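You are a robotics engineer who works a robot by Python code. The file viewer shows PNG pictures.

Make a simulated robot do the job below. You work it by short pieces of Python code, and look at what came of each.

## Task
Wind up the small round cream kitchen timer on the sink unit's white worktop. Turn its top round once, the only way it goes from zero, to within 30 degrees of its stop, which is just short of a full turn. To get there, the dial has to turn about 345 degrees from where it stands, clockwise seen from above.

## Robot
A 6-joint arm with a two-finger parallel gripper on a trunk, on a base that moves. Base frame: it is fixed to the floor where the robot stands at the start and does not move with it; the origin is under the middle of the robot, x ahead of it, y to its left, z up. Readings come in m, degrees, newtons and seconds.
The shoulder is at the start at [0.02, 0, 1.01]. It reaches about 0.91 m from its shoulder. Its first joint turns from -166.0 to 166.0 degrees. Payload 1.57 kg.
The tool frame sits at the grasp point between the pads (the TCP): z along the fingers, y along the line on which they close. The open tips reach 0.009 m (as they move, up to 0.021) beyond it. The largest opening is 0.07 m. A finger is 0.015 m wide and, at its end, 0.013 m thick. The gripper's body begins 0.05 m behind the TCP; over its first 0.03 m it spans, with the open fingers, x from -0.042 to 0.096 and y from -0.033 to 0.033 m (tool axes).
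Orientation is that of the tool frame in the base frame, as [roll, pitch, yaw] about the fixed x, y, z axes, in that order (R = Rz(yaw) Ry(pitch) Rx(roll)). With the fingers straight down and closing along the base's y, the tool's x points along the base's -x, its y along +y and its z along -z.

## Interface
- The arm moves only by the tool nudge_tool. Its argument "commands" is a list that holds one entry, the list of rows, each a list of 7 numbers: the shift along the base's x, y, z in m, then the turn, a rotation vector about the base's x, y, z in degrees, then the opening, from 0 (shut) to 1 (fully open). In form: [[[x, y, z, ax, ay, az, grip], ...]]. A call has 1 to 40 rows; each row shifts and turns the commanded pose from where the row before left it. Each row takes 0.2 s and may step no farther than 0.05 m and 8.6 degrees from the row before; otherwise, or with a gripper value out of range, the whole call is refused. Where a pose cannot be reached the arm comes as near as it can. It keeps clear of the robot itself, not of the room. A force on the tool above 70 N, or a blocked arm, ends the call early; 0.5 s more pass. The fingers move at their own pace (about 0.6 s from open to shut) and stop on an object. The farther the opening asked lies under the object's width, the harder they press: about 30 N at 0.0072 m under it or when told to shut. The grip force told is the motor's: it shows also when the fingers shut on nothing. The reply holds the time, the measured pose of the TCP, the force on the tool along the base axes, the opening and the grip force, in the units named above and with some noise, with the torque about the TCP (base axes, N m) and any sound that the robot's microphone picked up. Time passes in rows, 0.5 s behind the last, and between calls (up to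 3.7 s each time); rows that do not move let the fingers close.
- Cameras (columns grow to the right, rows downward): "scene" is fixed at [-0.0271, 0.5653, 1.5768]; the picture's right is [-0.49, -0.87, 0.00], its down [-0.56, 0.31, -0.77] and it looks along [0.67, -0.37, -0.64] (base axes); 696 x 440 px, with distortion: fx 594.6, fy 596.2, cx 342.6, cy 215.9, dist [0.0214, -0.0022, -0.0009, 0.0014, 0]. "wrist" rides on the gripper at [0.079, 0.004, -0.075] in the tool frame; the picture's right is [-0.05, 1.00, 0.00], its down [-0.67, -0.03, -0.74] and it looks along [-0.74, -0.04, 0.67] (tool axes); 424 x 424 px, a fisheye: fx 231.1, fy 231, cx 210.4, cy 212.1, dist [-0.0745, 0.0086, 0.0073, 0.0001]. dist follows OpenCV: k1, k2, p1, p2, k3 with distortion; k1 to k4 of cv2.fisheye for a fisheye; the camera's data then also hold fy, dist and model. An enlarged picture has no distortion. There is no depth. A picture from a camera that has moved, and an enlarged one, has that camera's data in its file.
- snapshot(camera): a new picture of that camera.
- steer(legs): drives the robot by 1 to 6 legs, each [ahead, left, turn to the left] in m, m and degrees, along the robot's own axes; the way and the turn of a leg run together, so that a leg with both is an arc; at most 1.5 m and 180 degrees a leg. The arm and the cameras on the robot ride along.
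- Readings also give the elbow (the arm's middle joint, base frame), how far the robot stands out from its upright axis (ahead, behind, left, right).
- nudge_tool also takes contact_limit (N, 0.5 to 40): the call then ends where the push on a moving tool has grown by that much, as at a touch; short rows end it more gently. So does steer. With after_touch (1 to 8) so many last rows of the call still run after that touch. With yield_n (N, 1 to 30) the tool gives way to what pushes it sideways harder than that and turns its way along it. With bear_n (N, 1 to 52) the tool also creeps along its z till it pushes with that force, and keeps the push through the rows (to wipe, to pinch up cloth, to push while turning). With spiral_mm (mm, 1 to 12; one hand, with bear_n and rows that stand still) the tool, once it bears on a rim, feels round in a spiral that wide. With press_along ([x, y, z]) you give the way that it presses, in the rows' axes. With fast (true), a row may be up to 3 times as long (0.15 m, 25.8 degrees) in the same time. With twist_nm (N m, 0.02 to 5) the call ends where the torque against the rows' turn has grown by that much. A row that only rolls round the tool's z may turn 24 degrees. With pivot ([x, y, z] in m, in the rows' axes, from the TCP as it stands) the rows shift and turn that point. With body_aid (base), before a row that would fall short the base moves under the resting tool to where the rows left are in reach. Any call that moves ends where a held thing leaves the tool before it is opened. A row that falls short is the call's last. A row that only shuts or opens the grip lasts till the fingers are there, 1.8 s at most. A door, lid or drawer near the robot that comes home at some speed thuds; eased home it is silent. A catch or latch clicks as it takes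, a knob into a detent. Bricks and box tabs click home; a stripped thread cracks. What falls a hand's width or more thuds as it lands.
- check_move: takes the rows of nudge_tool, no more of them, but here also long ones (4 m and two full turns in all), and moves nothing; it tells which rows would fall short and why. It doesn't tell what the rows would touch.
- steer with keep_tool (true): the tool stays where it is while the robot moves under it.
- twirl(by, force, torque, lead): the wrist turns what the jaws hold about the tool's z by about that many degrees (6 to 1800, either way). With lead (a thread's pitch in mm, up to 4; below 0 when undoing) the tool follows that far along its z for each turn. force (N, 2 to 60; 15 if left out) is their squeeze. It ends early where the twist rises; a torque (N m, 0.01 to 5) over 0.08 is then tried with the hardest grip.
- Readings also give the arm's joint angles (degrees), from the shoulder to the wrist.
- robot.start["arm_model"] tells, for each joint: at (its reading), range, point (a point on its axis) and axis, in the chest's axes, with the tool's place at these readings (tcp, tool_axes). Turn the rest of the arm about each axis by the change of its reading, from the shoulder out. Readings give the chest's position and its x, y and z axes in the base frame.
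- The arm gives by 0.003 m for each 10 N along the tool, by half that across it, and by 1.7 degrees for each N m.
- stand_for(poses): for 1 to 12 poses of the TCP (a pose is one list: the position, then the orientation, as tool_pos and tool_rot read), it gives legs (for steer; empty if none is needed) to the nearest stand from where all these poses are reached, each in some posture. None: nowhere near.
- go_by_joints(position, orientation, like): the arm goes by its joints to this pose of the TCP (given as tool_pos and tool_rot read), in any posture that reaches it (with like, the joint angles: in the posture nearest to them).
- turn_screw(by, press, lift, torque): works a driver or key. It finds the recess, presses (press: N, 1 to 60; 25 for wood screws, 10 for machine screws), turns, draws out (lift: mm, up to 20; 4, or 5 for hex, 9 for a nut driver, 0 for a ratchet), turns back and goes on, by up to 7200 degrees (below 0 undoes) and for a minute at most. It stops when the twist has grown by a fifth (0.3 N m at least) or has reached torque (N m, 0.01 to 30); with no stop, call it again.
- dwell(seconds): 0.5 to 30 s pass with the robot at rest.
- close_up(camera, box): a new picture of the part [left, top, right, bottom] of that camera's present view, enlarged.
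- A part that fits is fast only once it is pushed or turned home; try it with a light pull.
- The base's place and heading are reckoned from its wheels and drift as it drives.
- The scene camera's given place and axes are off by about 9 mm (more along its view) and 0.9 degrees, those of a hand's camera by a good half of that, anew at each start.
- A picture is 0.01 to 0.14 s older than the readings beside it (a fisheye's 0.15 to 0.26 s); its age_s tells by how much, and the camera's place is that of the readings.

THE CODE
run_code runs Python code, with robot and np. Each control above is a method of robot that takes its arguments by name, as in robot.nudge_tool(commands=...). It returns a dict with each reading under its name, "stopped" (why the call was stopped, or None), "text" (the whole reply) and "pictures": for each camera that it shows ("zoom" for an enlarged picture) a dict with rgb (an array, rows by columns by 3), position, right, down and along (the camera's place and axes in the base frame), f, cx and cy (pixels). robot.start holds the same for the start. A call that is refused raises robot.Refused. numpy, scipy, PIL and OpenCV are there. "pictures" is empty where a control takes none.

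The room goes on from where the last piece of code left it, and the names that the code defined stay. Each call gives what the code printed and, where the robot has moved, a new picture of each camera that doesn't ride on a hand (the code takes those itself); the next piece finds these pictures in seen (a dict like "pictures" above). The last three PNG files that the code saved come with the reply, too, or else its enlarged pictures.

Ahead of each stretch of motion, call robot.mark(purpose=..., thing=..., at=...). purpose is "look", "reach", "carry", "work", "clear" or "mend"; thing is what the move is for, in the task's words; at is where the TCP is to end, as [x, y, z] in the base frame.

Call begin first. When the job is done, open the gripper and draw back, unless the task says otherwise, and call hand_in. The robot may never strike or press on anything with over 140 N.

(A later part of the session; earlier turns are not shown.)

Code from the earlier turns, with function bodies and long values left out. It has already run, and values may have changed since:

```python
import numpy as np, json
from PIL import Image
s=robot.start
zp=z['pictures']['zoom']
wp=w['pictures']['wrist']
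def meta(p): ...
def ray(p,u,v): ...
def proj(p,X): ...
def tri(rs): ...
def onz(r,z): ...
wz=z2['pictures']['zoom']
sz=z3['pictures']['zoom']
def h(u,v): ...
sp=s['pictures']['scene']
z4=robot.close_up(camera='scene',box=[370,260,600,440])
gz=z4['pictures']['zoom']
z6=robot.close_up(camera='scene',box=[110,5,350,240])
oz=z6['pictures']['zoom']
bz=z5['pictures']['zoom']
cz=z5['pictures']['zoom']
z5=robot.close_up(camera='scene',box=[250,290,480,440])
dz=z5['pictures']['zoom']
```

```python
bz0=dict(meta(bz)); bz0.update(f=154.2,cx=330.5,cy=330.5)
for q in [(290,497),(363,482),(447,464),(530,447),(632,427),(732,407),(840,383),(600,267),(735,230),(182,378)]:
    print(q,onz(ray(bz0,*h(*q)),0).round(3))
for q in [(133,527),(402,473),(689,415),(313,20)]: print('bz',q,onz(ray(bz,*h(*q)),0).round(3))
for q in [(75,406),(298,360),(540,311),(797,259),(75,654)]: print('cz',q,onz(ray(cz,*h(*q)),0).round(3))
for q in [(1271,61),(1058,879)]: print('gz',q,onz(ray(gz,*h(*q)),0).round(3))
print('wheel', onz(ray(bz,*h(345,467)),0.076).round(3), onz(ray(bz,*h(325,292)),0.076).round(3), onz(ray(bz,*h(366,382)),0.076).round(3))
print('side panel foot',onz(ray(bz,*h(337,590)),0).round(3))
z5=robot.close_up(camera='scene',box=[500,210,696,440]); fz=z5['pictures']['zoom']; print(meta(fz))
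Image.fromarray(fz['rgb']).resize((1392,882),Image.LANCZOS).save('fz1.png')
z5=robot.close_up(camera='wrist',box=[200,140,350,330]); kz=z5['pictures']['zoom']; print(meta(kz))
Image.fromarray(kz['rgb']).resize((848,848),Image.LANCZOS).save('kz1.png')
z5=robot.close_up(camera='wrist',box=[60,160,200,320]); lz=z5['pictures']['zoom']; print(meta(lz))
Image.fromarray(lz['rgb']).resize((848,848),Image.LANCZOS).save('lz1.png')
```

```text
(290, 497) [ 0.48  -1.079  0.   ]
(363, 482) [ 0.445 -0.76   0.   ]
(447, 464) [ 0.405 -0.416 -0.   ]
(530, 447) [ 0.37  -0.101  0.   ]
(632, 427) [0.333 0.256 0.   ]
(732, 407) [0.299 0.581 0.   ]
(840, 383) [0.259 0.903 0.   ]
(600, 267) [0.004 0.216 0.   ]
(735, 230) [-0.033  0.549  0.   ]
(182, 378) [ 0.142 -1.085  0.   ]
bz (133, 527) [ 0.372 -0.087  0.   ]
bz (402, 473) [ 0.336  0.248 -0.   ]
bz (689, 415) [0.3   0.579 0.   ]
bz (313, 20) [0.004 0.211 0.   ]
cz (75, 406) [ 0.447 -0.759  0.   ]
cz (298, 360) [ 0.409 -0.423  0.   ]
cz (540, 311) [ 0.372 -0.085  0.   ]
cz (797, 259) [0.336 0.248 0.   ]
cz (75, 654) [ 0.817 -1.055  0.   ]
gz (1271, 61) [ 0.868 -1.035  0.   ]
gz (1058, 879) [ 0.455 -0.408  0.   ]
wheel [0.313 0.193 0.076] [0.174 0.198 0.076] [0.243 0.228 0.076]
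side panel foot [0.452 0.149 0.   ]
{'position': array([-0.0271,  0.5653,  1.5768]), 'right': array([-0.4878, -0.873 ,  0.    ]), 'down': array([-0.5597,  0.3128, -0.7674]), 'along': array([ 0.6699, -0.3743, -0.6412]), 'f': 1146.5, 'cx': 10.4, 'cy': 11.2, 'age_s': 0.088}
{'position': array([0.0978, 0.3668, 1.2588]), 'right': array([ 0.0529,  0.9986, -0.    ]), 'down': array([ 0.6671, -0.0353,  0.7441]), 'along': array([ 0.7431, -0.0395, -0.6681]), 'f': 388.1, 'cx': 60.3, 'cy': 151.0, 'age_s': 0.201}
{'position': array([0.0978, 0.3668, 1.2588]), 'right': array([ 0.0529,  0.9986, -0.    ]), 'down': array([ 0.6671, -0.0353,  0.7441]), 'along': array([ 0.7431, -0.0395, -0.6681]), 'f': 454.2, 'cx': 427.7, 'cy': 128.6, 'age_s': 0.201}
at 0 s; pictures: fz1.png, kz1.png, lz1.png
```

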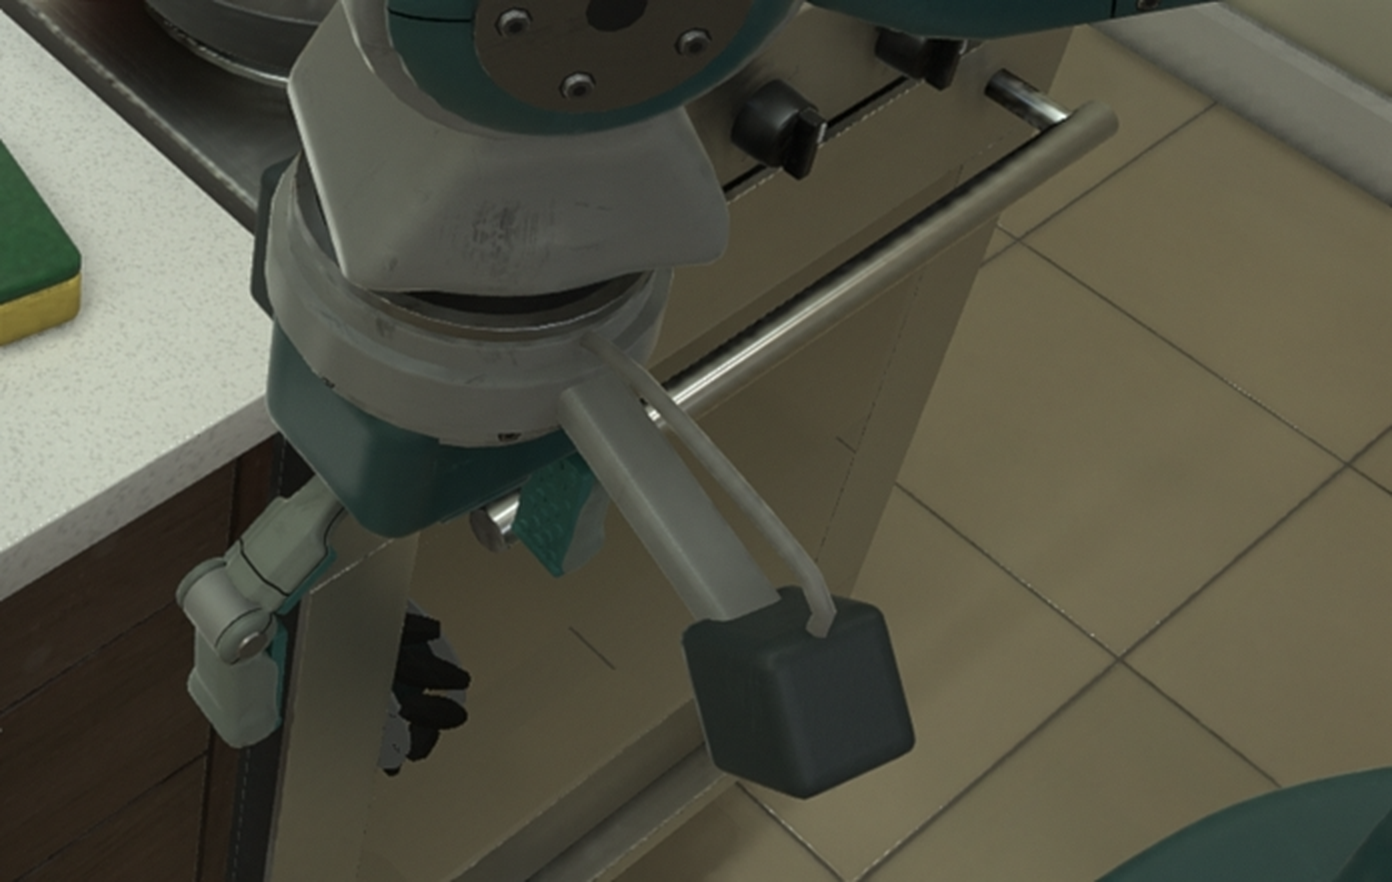

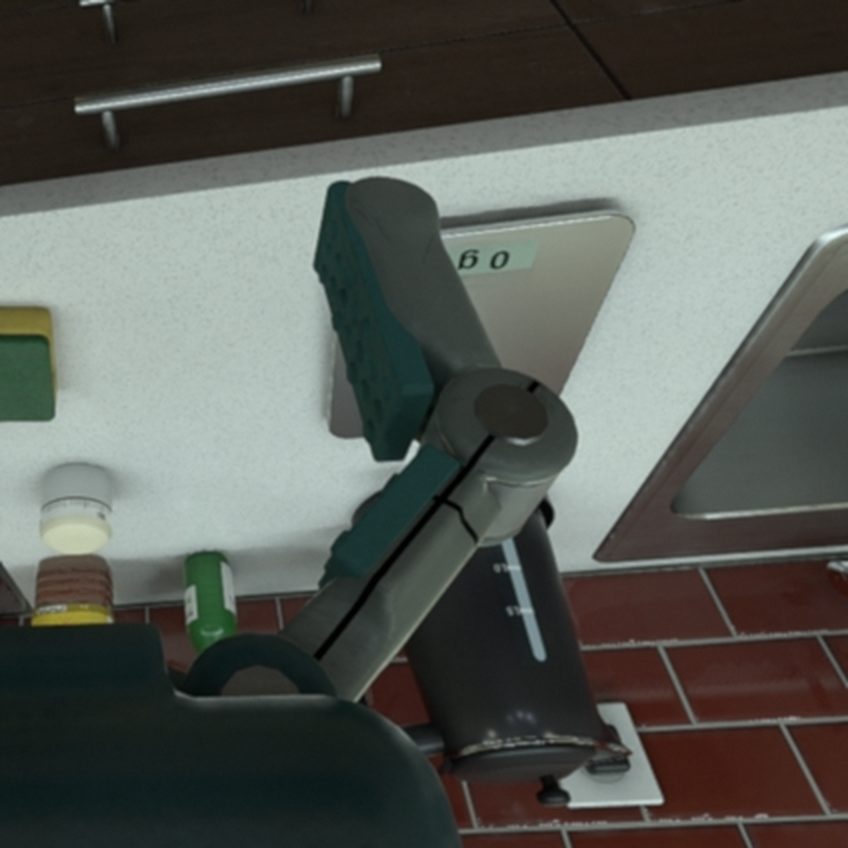

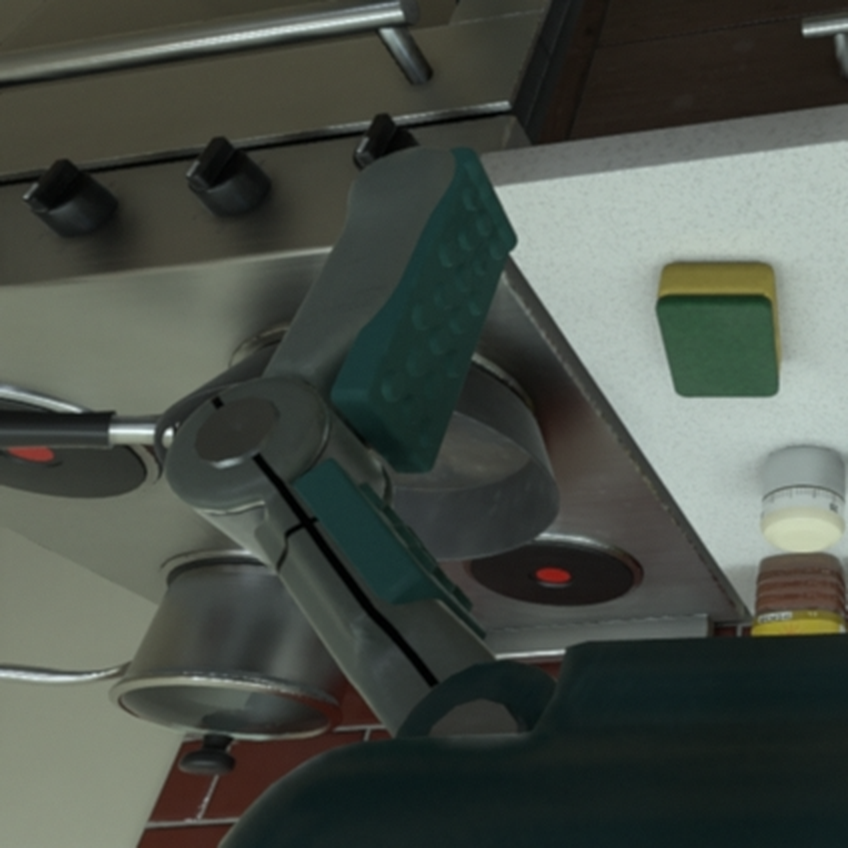

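```python
from scipy.optimize import least_squares
from scipy.spatial.transform import Rotation as Rot
def corr(p,x):
    q=dict(meta(p)); R=Rot.from_rotvec(x[3:6]).as_matrix()
    q['position']=p['position']+x[:3]
    for k in('right','down','along'): q[k]=R@p[k]
    return q
def cray(r,x):
    return r[0]+x[:3],Rot.from_rotvec(x[3:6]).apply(r[1])
pairs={'top':(ray(zp,341,135),ray(wz,*h(437,581))),
 '20':(ray(zp,295,234),ray(wz,*h(492,530))),
 'tick':(ray(zp,352,265),ray(wz,*h(459,495))),
 'red':(ray(oz,*h(1085,457)),ray(lz,*h(553,575))),
 'zero':(ray(sp,138,406),ray(kz,*h(499,260))),
 'dh':(ray(dz,*h(524,632)),ray(kz,*h(77,106))),
 'oh':(ray(fz,*h(487,530)),ray(cz,*h(472,662))),
 'potknob':(ray(sp,438,30),ray(lz,*h(207,762))),
 'tilejoint':(ray(oz,*h(483,499)),ray(wz,*h(586,721))),
 '1L':(ray(oz,*h(679,521)),ray(wz,*h(455,719))),
}
wf=[((0,0),ray(bz,*h(402,473))),((0,1),ray(bz,*h(689,415))),((0,-1),ray(bz,*h(133,527))),((-1,0),ray(bz,*h(313,20))),((0,-3),ray(cz,*h(75,406))),((0,-2),ray(cz,*h(298,360))),((1,-4),ray(cz,*h(75,654))),((-1,1),ray(bz0,*h(735,230)))]
sf=[((1,-4),ray(fz,*h(1018,240))),((0,-4),ray(fz,*h(1347,464))),((0,-3),ray(fz,*h(1120,658))),((0,-2),ray(gz,*h(1058,879)))]
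R0=Rot.from_euler('xyz',s['tool_rot'],degrees=True).as_matrix(); T0=np.array(s['tool_pos'])
def ang(r,X):
    v=X-r[0]; v/=np.linalg.norm(v); return np.cross(v,r[1])
tipS=[ray(gz,*h(685,490)),ray(gz,*h(627,428))]
tipW=[ray(lz,*h(474,152)),ray(lz,*h(517,243)),ray(kz,*h(331,184)),ray(kz,*h(315,265))]
def res(x):
    xs,xw=x[:6],x[6:12]; gx,gy,th,t=x[12:16]; tz,tw,ty=x[16:19]
    r=list(xs[:3]/0.007)+list(xs[3:]/np.radians(.7))+list(xw[:3]/0.004)+list(xw[3:]/np.radians(.4))
    for a,b in pairs.values():
        a,b=cray(a,xs),cray(b,xw); X,d=tri([a,b]); r+=list(ang(a,X)/0.001)+list(ang(b,X)/0.0015)
    e1=np.array([np.cos(th),np.sin(th),0]);e2=np.array([-np.sin(th),np.cos(th),0])
    for L,xx in((wf,xw),(sf,xs)):
        for (i,j),rr in L: r+=list(ang(cray(rr,xx),np.array([gx,gy,0])+t*(i*e1+j*e2))/0.001)
    C=[T0+R0@np.array(c) for c in[(tw,-ty,tz),(-tw,-ty,tz),(tw,ty,tz),(-tw,ty,tz)]]
    for rr,c in zip(tipS,C): r+=list(ang(cray(rr,xs),c)/0.003)
    for rr,c in zip(tipW,C): r+=list(ang(cray(rr,xw),c)/0.006)
    r+=[(tz-0.009)/0.001,(tw-0.007)/0.001,(ty-0.035)/0.0007]
    return np.array(r)
x0=np.zeros(19);x0[12:]=[0.336,0.248,0.11,0.335,0.009,0.007,0.035]
sol=least_squares(res,x0,x_scale=0.01); x=sol.x; print(sol.cost)
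print('scene',x[:3].round(4),np.degrees(x[3:6]).round(2)); print('wrist',x[6:9].round(4),np.degrees(x[9:12]).round(2)); print(x[12:],np.degrees(x[14]))
xs,xw=x[:6],x[6:12]
for n,(a,b) in pairs.items(): print(n,tri([cray(a,xs),cray(b,xw)])[0].round(4))
print('wheel', onz(cray(ray(bz,*h(345,467)),xw),0.076).round(3))
print('side panel foot',onz(cray(ray(bz,*h(337,590)),xw),0).round(3))
print(np.sqrt(np.diag(np.linalg.inv(sol.jac.T@sol.jac))).round(4))
```

```text
17.826300221917684
scene [-0.0021  0.0075  0.0005] [ 0.02  0.49 -0.66]
wrist [ 0.0045  0.0064 -0.0067] [ 0.38 -0.51  0.16]
[0.35161504 0.26363239 0.10940015 0.33427781 0.0086068  0.00745898
 0.03529959] 6.2681668837047635
top [0.7263 0.3047 0.9685]
20 [0.7038 0.3296 0.957 ]
tick [0.6939 0.3167 0.9466]
red [0.8962 0.0607 0.9204]
zero [0.4473 0.5859 0.9254]
dh [0.4062 0.3313 0.8044]
oh [0.3946 0.0971 0.7827]
potknob [ 0.9209 -0.2076  1.062 ]
tilejoint [1.0191 0.3606 0.9195]
1L [0.8717 0.3005 0.9706]
wheel [0.327 0.209 0.076]
side panel foot [0.467 0.166 0.   ]
[0.0034 0.003  0.005  0.0027 0.0046 0.0053 0.0014 0.0006 0.0016 0.0027
 0.0046 0.0053 0.0056 0.0035 0.0053 0.0008 0.001  0.0004 0.0006]
at 0 s; pictures: none, as the robot has not moved
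```

```python
print('trunk front',[onz(cray(ray(cz,*h(100,170)),xw),zz).round(3) for zz in (0.4,0.6,0.78)])
print('oven low handle',[(onz(cray(ray(cz,*h(638,394)),xw),zz)@np.array([.994,.109,0])).round(3) for zz in (0.1,0.15,0.2)])
robot.mark(purpose='reach',thing='kitchen timer',at=[0.726,0.305,0.96])
r=robot.steer(legs=[[0.057,0.165,6.3]])
print(r['text'])
shots=[dict(p=wp,pos=T0,rot=s['tool_rot'])]
w=robot.snapshot(camera='wrist'); w1=w['pictures']['wrist']; print(meta(w1)); print(w.keys())
Image.fromarray(w1['rgb']).resize((848,848),Image.LANCZOS).save('w1.png')
```

```text
trunk front [array([ 0.188, -0.232,  0.4  ]), array([ 0.168, -0.09 ,  0.6  ]), array([0.15 , 0.038, 0.78 ])]
oven low handle [np.float64(0.46), np.float64(0.447), np.float64(0.433)]
clock: 2.1
tool_pos: [0.1861, 0.5476, 1.1822]
tool_rot: [-179.9, 0.0, -173.9]
contact_force: [0.6, 0.3, 0.0]
ft_torque: [0.01, 0.0, -0.02]
grip_width: 0.0697
gripper_force: 0.1
joint angles: [-66.5, -0.9, 0.0, 96.4, 0.0, 84.5, 66.5]
elbow: [0.0768, 0.2015, 1.3727]
robot x, y, heading: [0.0468, 0.1686, 6.2]
stands out: [0.361, 0.373, 0.415, 0.326]
chest position: [0.0473, 0.1691, 1.0087]
chest axes: [[0.9943, 0.1069, -0.0004], [-0.1069, 0.9943, -0.002], [0.0002, 0.002, 1.0]]
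{'position': array([0.1063, 0.5432, 1.2581]), 'right': array([-0.0534,  0.9985, -0.0018]), 'down': array([0.6667, 0.0369, 0.7444]), 'along': array([ 0.7434,  0.0386, -0.6678]), 'f': 231.1, 'cx': 210.4, 'cy': 212.1, 'fy': 231.0, 'dist': array([-0.0745,  0.0086,  0.0073,  0.0001]), 'model': 'fisheye', 'age_s': 0.182}
dict_keys(['stopped', 'text', 'taken', 'pictures'])
at 2 s; pictures: scene, w1.png
```

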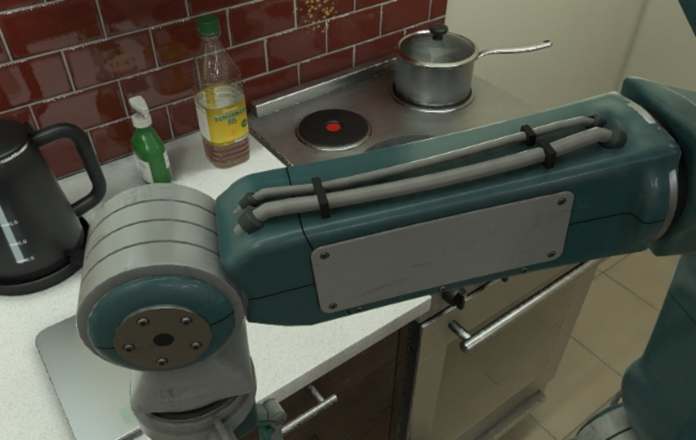

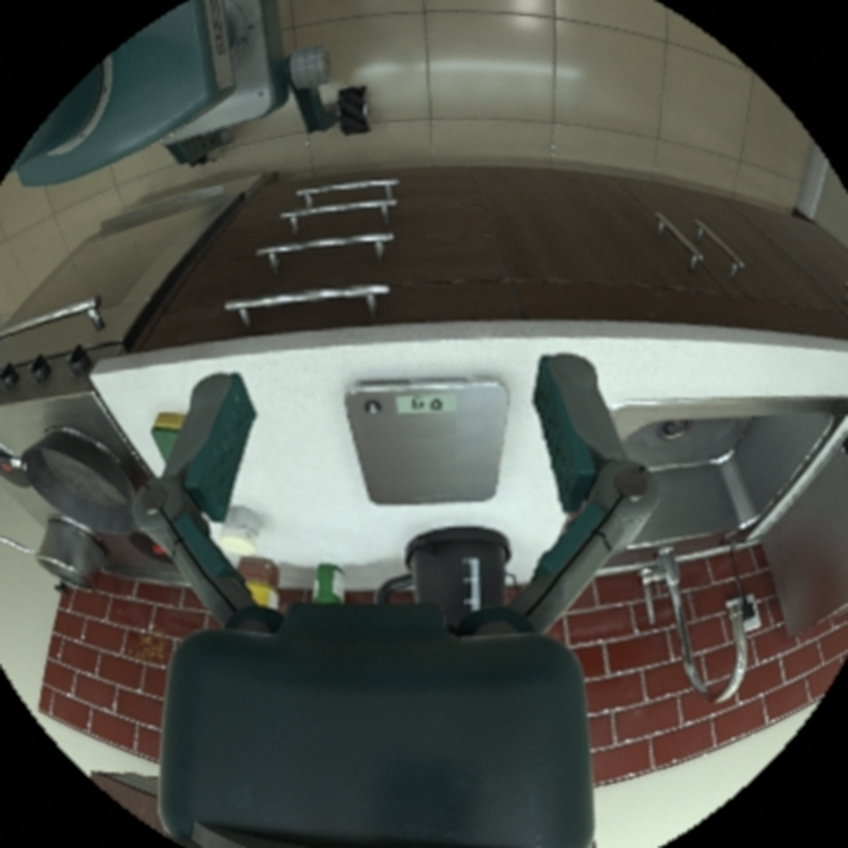

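```python
last=r
shots.append(dict(p=w1,pos=np.array(r['tool_pos']),rot=r['tool_rot']))
z5=robot.close_up(camera='wrist',box=[80,225,180,310]); w1z=z5['pictures']['zoom']
Image.fromarray(w1z['rgb']).resize((848,848),Image.LANCZOS).save('w1z.png')
def prof(n,ramp):
    v=np.array([min(1,(i+.7)/ramp,(n-i-.3)/ramp) for i in range(n)]); v=np.sin(v*np.pi/2)**1.5
    return np.r_[0,np.cumsum(v)/v.sum()]
P0=np.array(last['tool_pos']); P1=np.array([0.726,0.305,1.02])
Rn=Rot.from_euler('xyz',last['tool_rot'],degrees=True); Rt=Rot.from_euler('xyz',[180,0,0.3],degrees=True)
rv=np.degrees((Rt*Rn.inv()).as_rotvec()); print(rv)
u=prof(25,5)
path=np.array([[*(P0[:2]+(P1-P0)[:2]*a), P0[2]+(P1[2]-P0[2])*a**1.6] for a in u])
rows=[[*map(float,path[i+1]-path[i]),*map(float,rv*(u[i+1]-u[i])),1.0] for i in range(len(u)-1)]
print(np.abs(np.array(rows)).max(0))
print(robot.check_move(commands=[rows+[[0,0,-0.06,0,0,0,1]]+[[0,0,0,0,0,-42,0.8]]*8])['text'])
print(robot.check_move(commands=[rows+[[0,0,-0.06,0,0,0,1]]+[[0,0,0,0,0,-42,0.8]]*8+[[0,0,0,0,0,-3,0.8]]*4])['text'])
```

```text
[-8.49676382e-03  1.51975755e-01  1.74199936e+02]
[2.57406819e-02 1.15663816e-02 1.13927501e-02 4.05098156e-04
 7.24571135e-03 8.30528826e+00 1.00000000e+00]
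every row is in reach
would fall short: row 37, 38 (row 37: joint 6 at its end (1 is at the shoulder); short by 0.001 m and 3.0 degrees; no clear posture reaches the last pose from here; it does with the base 0.071 m ahead and 0.071 to the left; it does with the tool turned by [13.0, -8.0, 0.0] degrees about the base axes; with body_aid the robot looks for a place from which the rows are in reach)
at 2 s; pictures: scene, w1z.png
```

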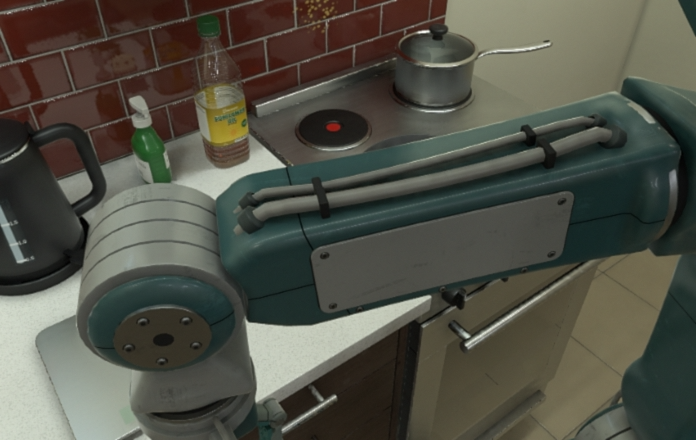

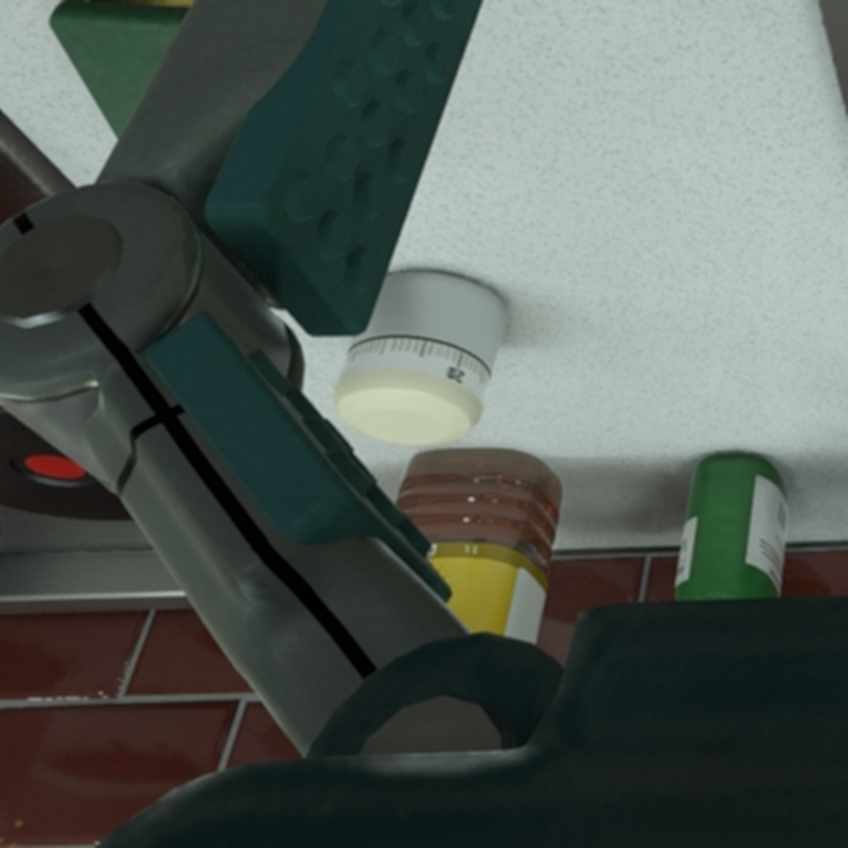

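```python
xw_t=np.r_[R0.T@xw[:3],R0.T@xw[3:]]
def xw_at(rot):
    R=Rot.from_euler('xyz',rot,degrees=True).as_matrix(); return np.r_[R@xw_t[:3],R@xw_t[3:]]
x1=xw_at(last['tool_rot'])
for n,q in [('top',(406,419)),('20',(456,375)),('red',(55,467)),('1L',(471,549)),('tilejoint',(647,556))]:
    c=cray(ray(w1z,*h(*q)),x1); a,b=cray(pairs[n][0],xs),cray(pairs[n][1],xw)
    X,d=tri([a,b,c]); print(n,X.round(4),np.round(d,4),'wrist only',tri([b,c])[0].round(4))
```

```text
top [0.7277 0.3049 0.9681] [0.0014 0.0009 0.0013] wrist only [0.7303 0.305  0.9669]
20 [0.7037 0.3301 0.9579] [0.0008 0.0009 0.0016] wrist only [0.7094 0.329  0.9556]
red [0.8939 0.0623 0.9226] [0.0005 0.0012 0.0016] wrist only [0.9    0.0592 0.9203]
1L [0.8707 0.301  0.9718] [0.0005 0.0009 0.0014] wrist only [0.8761 0.3    0.9701]
tilejoint [1.0168 0.3609 0.9212] [0.0005 0.0008 0.001 ] wrist only [1.0199 0.3604 0.9203]
at 2 s; pictures: none, as the robot has not moved
```

```python
P1=np.array([0.728,0.305,1.005])
path=np.array([[*(P0[:2]+(P1-P0)[:2]*(1-(1-a)**1.25)), P0[2]+(P1[2]-P0[2])*a**1.8] for a in u])
rows=[[*map(float,path[i+1]-path[i]),*map(float,rv*(u[i+1]-u[i])),1.0] for i in range(len(u)-1)]
print(path[-8:].round(3))
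c=robot.check_move(commands=[rows])['text']; print(c)
if c.startswith('every'):
    robot.mark(purpose='reach',thing='kitchen timer',at=[0.728,0.305,0.96])
    r=robot.nudge_tool(commands=[rows]); last=r; print(r['text']); print(r['pictures'].keys())
    w2=robot.snapshot(camera='wrist')['pictures']['wrist']; print(meta(w2))
    Image.fromarray(w2['rgb']).resize((848,848),Image.LANCZOS).save('w2.png')
    s2=robot.close_up(camera='scene',box=[190,125,320,240])['pictures']['zoom']
    Image.fromarray(s2['rgb']).resize((1392,882),Image.LANCZOS).save('s2.png')
    w2z=robot.close_up(camera='wrist',box=[100,50,300,250])['pictures']['zoom']; print(meta(w2z))
    Image.fromarray(w2z['rgb']).resize((848,848),Image.LANCZOS).save('w2z.png')
```

```text
[[0.638 0.345 1.074]
 [0.66  0.335 1.061]
 [0.681 0.326 1.048]
 [0.699 0.318 1.034]
 [0.714 0.311 1.022]
 [0.723 0.307 1.012]
 [0.727 0.305 1.007]
 [0.728 0.305 1.005]]
every row is in reach
clock: 7.9
tool_pos: [0.7263, 0.3025, 1.0075]
tool_rot: [-179.9, 0.1, 0.4]
contact_force: [-0.1, 0.1, -0.3]
ft_torque: [0.0, 0.01, 0.03]
grip_width: 0.0697
gripper_force: 0.1
joint angles: [-5.2, 52.4, 0.0, 43.7, 0.1, 83.8, -169.0]
elbow: [0.3721, 0.2303, 1.1998]
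joints allow a turn about the tool's z of: [340.0, 0.0]
robot x, y, heading: [0.0469, 0.1681, 6.2]
stands out: [0.797, 0.373, 0.325, 0.326]
chest position: [0.0498, 0.1692, 1.0086]
chest axes: [[0.9943, 0.1069, -0.0019], [-0.1069, 0.9943, -0.001], [0.0018, 0.0012, 1.0]]
dict_keys([])
{'position': array([0.8065, 0.2993, 1.0825]), 'right': array([-0.0475, -0.9989, -0.0013]), 'down': array([-0.667 ,  0.0307,  0.7443]), 'along': array([-0.7435,  0.0362, -0.6677]), 'f': 231.1, 'cx': 210.4, 'cy': 212.1, 'fy': 231.0, 'dist': array([-0.0745,  0.0086,  0.0073,  0.0001]), 'model': 'fisheye', 'age_s': 0.192}
{'position': array([0.8065, 0.2993, 1.0825]), 'right': array([-0.0475, -0.9989, -0.0013]), 'down': array([-0.667 ,  0.0307,  0.7443]), 'along': array([-0.7435,  0.0362, -0.6677]), 'f': 341.9, 'cx': 239.3, 'cy': 356.2, 'age_s': 0.192}
at 8 s; pictures: scene, w2.png, s2.png, w2z.png
```

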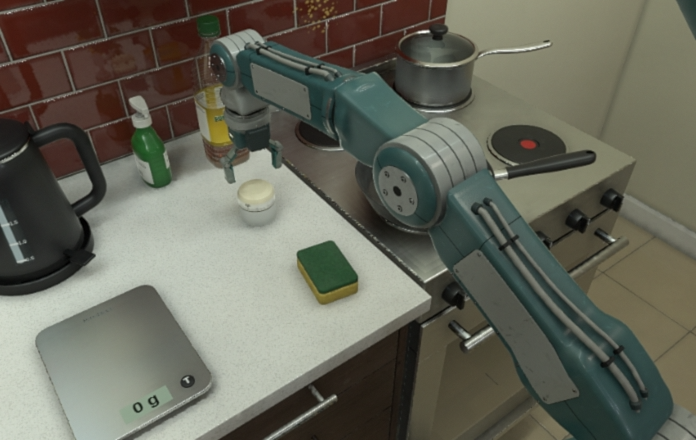

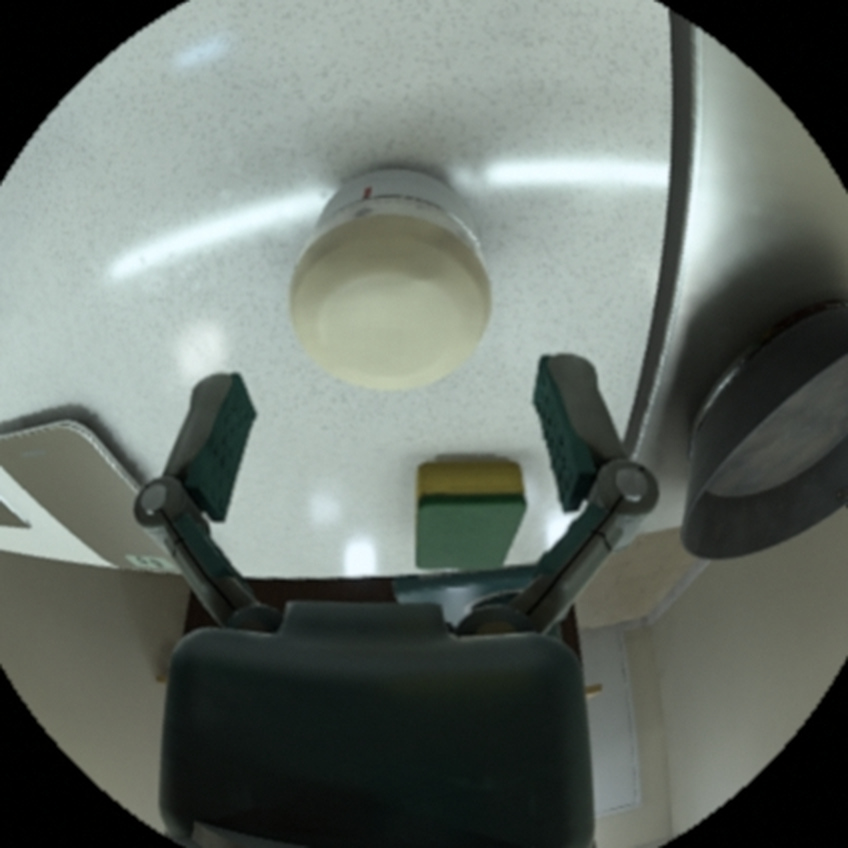

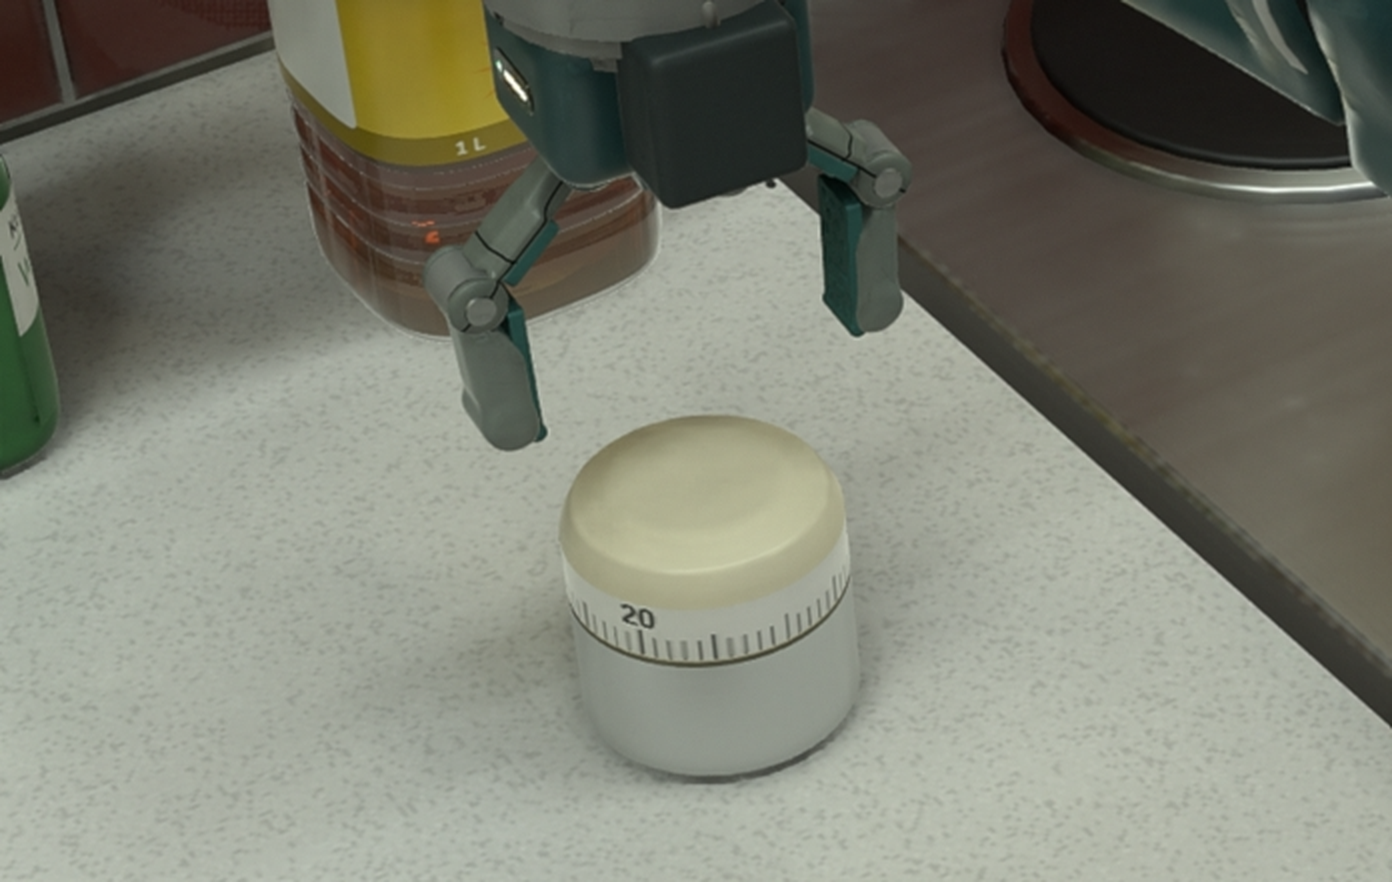

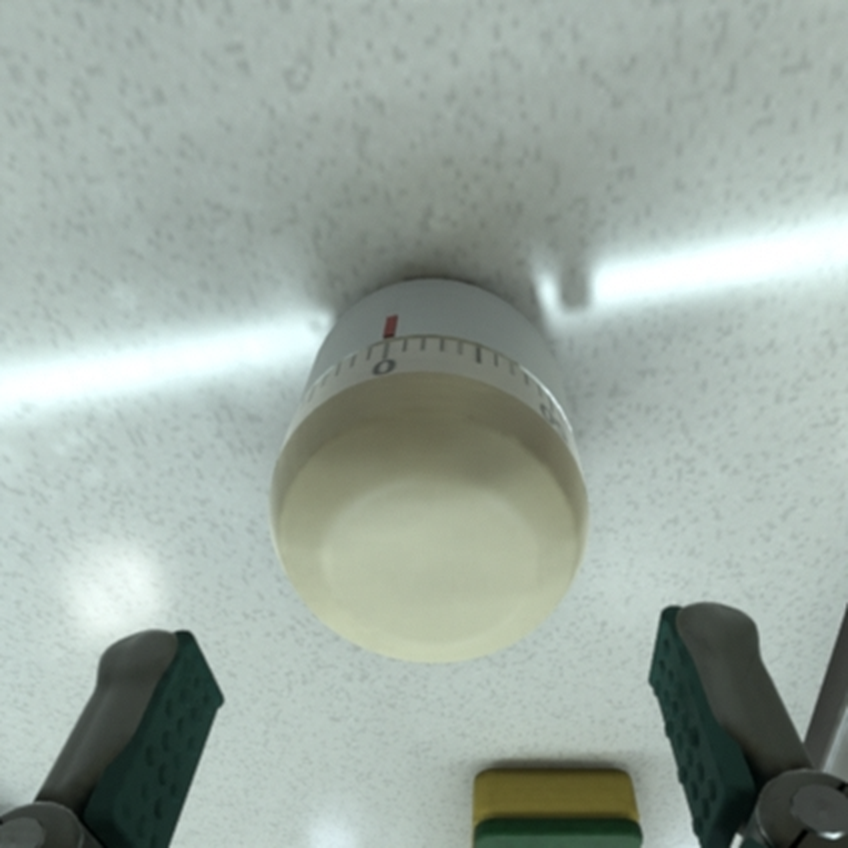

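```python
def zoom(cam,box,name,k=2):
    p=robot.close_up(camera=cam,box=box)['pictures']['zoom']
    H,W=p['rgb'].shape[:2]
    Image.fromarray(p['rgb']).resize((W*k,H*k),Image.LANCZOS).save(name); return p
w2t=zoom('wrist',[140,78,252,200],'w2t.png')
w2f=zoom('wrist',[62,160,335,275],'w2f.png',3)
s2t=zoom('scene',[220,148,292,230],'s2t.png')
```

```text
at 8 s; pictures: w2t.png, w2f.png, s2t.png
```

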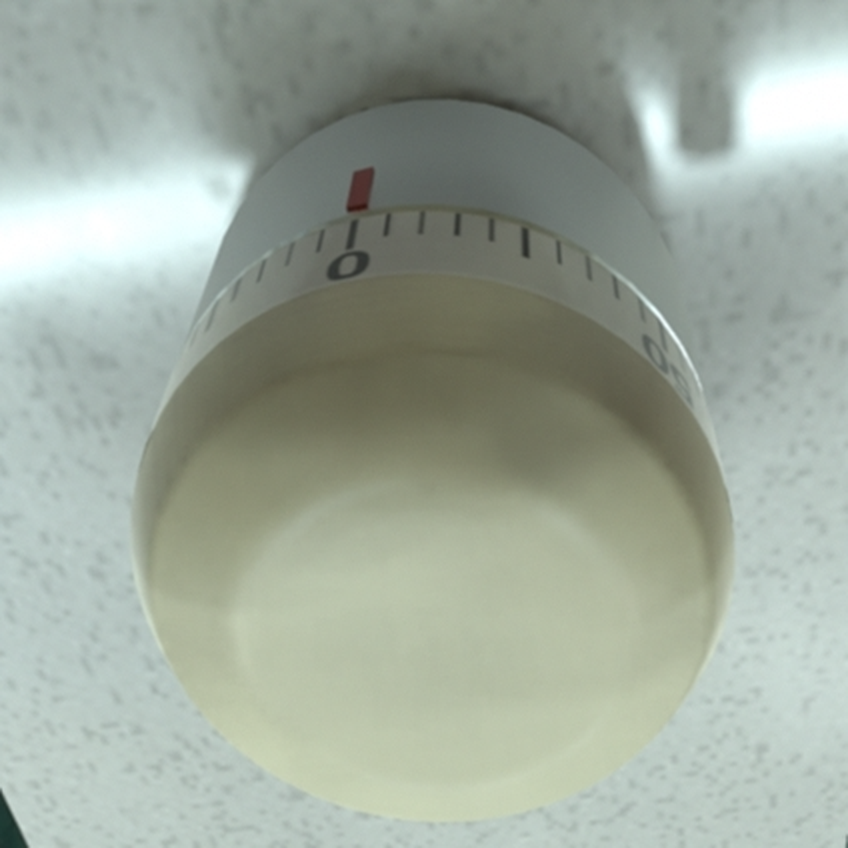

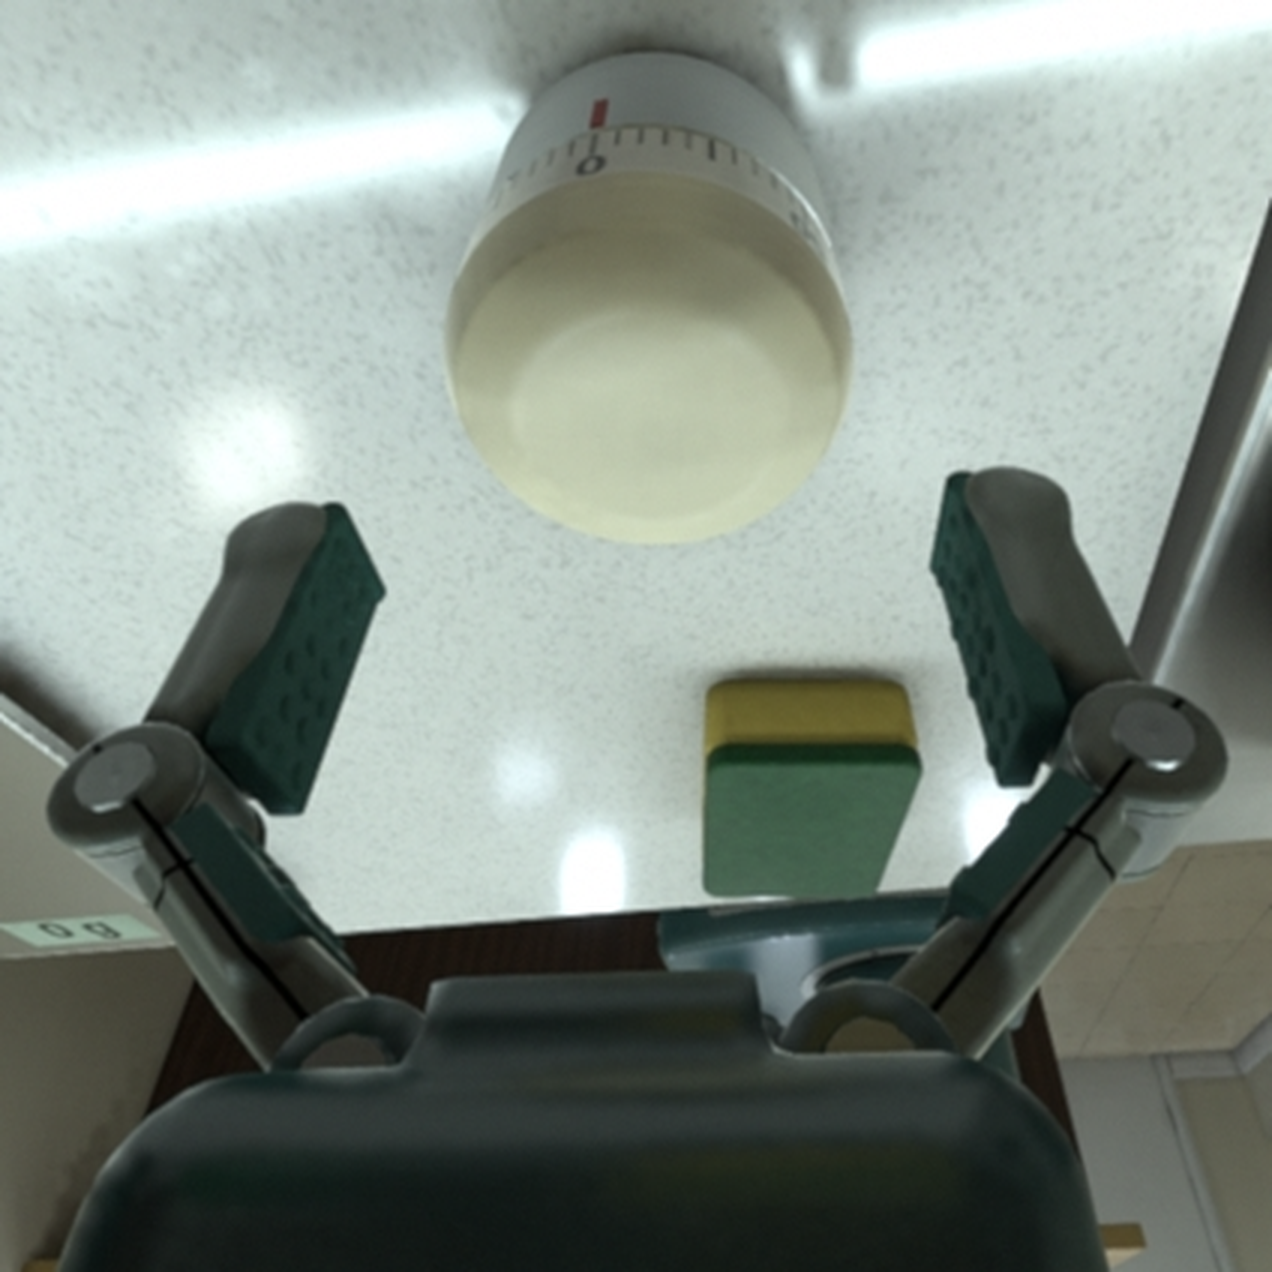

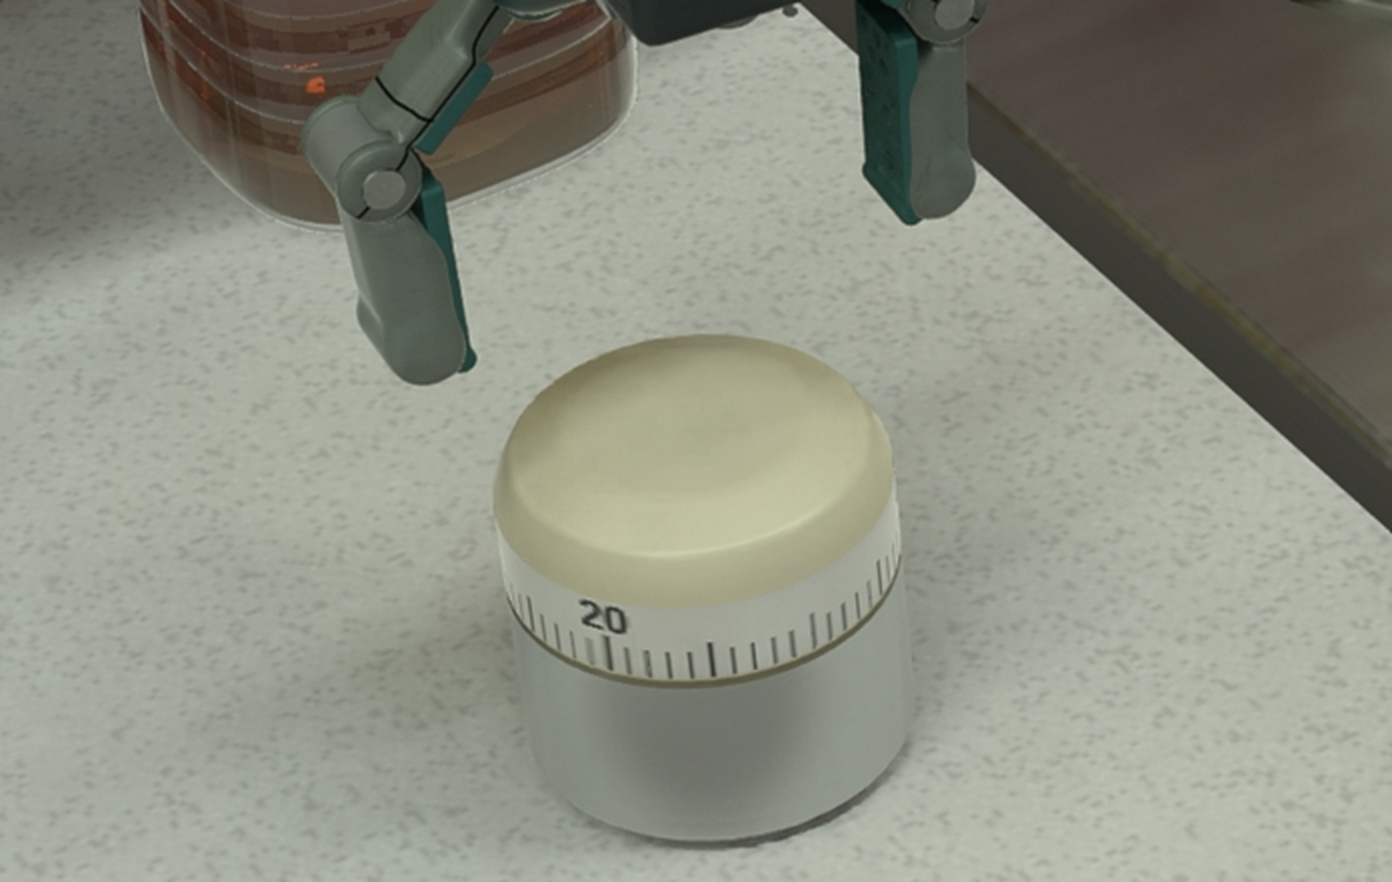

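```python
def h3(u,v): return ((u+.5)/3-.5,(v+.5)/3-.5)
R2=Rot.from_euler('xyz',last['tool_rot'],degrees=True).as_matrix()
T2=np.array(last['tool_pos'])
camt=R0.T@(wp['position']-T0); print('cam in tool',camt,'TCP by cam',w2['position']-R2@camt,'TCP',T2, meta(w2t)['position'])
T2c=w2t['position']-R2@camt
Wt={0:(354,220),59:(388,214),58:(423,211),57:(458,213),56:(492,218),55:(526,227),54:(558,240),53:(589,256),52:(616,275),51:(641,298),1:(323,231),2:(293,245),3:(265,261),4:(239,281)}
St={15:(532,628),20:(610,670),25:(713,676),30:(815,646),35:(882,593)}
Wb=[(420,273),(300,291),(540,296),(220,343),(620,342),(690,420),(160,425)]
Sb=[(690,608),(560,580),(800,583),(870,530)]
Wsil=[(170,380),(708,410),(143,450),(728,490)]
Ssil=[(500,560),(897,515)]
Wt={k:ray(w2t,*h(*q)) for k,q in Wt.items()}; St={k:ray(s2t,*h(*q)) for k,q in St.items()}
Wb=[ray(w2t,*h(*q)) for q in Wb]; Sb=[ray(s2t,*h(*q)) for q in Sb]; Wsil=[ray(w2t,*h(*q)) for q in Wsil]; Ssil=[ray(s2t,*h(*q)) for q in Ssil]
Wf=[ray(w2f,*h3(*q)) for q in [(340,506),(385,594),(951,475),(931,567),(115,775),(1153,733)]]
Sf=[ray(s2t,*h(*q)) for q in [(474,366),(865,175),(908,221),(384,188),(955,11)]]
pin0=ray(gz,*h(294,576))
zero2=ray(w2f,*h3(57,929))
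def res2(x):
    xs=x[:6]; xt=x[6:12]
    xw0=np.r_[R0@xt[:3],R0@xt[3:]]; xw2=np.r_[R2@xt[:3],R2@xt[3:]]
    tz,tw,ty=x[16:19]; cx,cy,zs,rad,a0,zb,px,py,pz=x[19:28]; dr=x[28:31]
    r=list(res(np.r_[xs,xw0,x[12:19]]))
    r+=list(dr/np.array([.003,.003,.001]))
    xs2=xs.copy(); xs2[:3]+=dr   # odometry drift
    def tick(k): a=a0+np.radians(6*k); return np.array([cx+rad*np.cos(a),cy+rad*np.sin(a),zs])
    for k,rr in Wt.items(): r+=list(ang(cray(rr,xw2),tick(k))/0.002)
    for k,rr in St.items(): r+=list(ang(cray(rr,xs2),tick(k))/0.0003)
    for L,xx in((Wb,xw2),(Sb,xs2)):
        for rr in L: P=onz(cray(rr,xx),zb); r.append((np.hypot(P[0]-cx,P[1]-cy)-rad)/0.0005)
    for L,xx in((Wsil,xw2),(Ssil,xs2)):
        for rr in L:
            o,d=cray(rr,xx); d=d[:2]/np.linalg.norm(d[:2]); r.append((abs((cx-o[0])*d[1]-(cy-o[1])*d[0])-rad)/0.0003)
    W=lambda c:T2c+R2@np.array(c)
    for rr,c in zip(Wf,[(tw,-ty,tz),(-tw,-ty,tz),(tw,ty,tz),(-tw,ty,tz),(px,-py,pz),(px,py,pz)]): r+=list(ang(cray(rr,xw2),W(c))/0.004)
    for rr,c in zip(Sf,[(-tw,-ty,tz),(tw,ty,tz),(-tw,ty,tz),(-px,-py,pz),(-px,py,pz)]): r+=list(ang(cray(rr,xs2),W(c))/0.0004)
    r+=list(ang(cray(pin0,xs),T0+R0@np.array([px,py,pz]))/0.002)
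    return np.array(r)
x0=np.r_[xs,xw_t,x[12:19],0.727,0.304,0.946,0.03,0.2,0.96,0.009,0.046,-0.025,0,0,0]
sol2=least_squares(res2,x0,x_scale=0.01,loss='soft_l1'); y=sol2.x; print(sol2.cost,len(sol2.fun))
sd=np.sqrt(np.diag(np.linalg.inv(sol2.jac.T@sol2.jac)))
print('scene',y[:3].round(4),np.degrees(y[3:6]).round(2)); print('wrist',y[6:9].round(4),np.degrees(y[9:12]).round(2))
for n,a,b in zip('tz tw ty cx cy zs rad a0 zb px py pz dx dy dz'.split(),y[16:],sd[16:]): print(n,round(a,4),round(b,4))
print('timer rel TCP',y[19:22]-T2c)
xs2=y[:6].copy(); xs2[:3]+=y[28:31]; xw2=np.r_[R2@y[6:9],R2@y[9:12]]
print('top',tri([cray(ray(s2t,*h(689,420)),xs2),cray(ray(w2t,*h(436,632)),xw2)]))
from PIL import ImageDraw
def overlay(p,xx,name,circles,k=2):
    q=corr(p,xx); H,W=p['rgb'].shape[:2]; im=Image.fromarray(p['rgb']).resize((W*k,H*k),Image.LANCZOS); d=ImageDraw.Draw(im)
    a=np.radians(np.arange(0,360,6))+y[23]
    for rad,zz,col in circles:
        for uu,vv in (proj(q,np.c_[y[19]+rad*np.cos(a),y[20]+rad*np.sin(a),a*0+zz])+.5)*k-.5: d.ellipse([uu-1.5,vv-1.5,uu+1.5,vv+1.5],fill=col)
    im.save(name)
cs=[(y[22],y[21],'red'),(y[22],y[24],'blue'),(y[22]*.9,y[24]+.008,'green'),(y[22],y[21]-.029,'yellow')]
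overlay(s2t,xs2,'o1.png',cs); overlay(w2t,xw2,'o2.png',cs)
print(sol2.fun[-36:].round(1))
```

```text
cam in tool [ 0.07867532  0.00436246 -0.07593743] TCP by cam [0.72766282 0.3032447  1.00670773] TCP [0.7263 0.3025 1.0075] [0.8065 0.2993 1.0825]
22.193316196325316 242
scene [-0.001   0.0076  0.0012] [ 0.08  0.57 -0.84]
wrist [-0.0042  0.0068  0.0065] [-0.45 -0.45  0.05]
tz 0.0088 0.001
tw 0.0076 0.0002
ty 0.0357 0.0003
cx 0.7246 0.0003
cy 0.3049 0.0002
zs 0.9457 0.0011
rad 0.0313 0.0002
a0 0.1668 0.0051
zb 0.9594 0.0011
px 0.0089 0.0007
py 0.0458 0.0004
pz -0.0278 0.0012
dx 0.0008 0.0028
dy 0.0009 0.0021
dz -0.0 0.001
timer rel TCP [-0.00306763  0.00168565 -0.06101742]
top (array([0.72576131, 0.30432187, 0.97024249]), [np.float64(0.00012063431589991217), np.float64(0.00012063431589989173)])
[ 0.5  0.1 -0.3  0.2  0.5  0.   0.1 -0.3 -0.   0.6 -0.2 -0.5  0.2  0.3
  0.2  0.1 -0.3  0.1  0.2  0.5  0.  -0.   0.2 -0.1 -0.7 -1.  -0.4 -0.1
 -0.1 -0.   0.   0.1 -0.   0.1  0.1  0. ]
at 8 s; pictures: o1.png, o2.png
```

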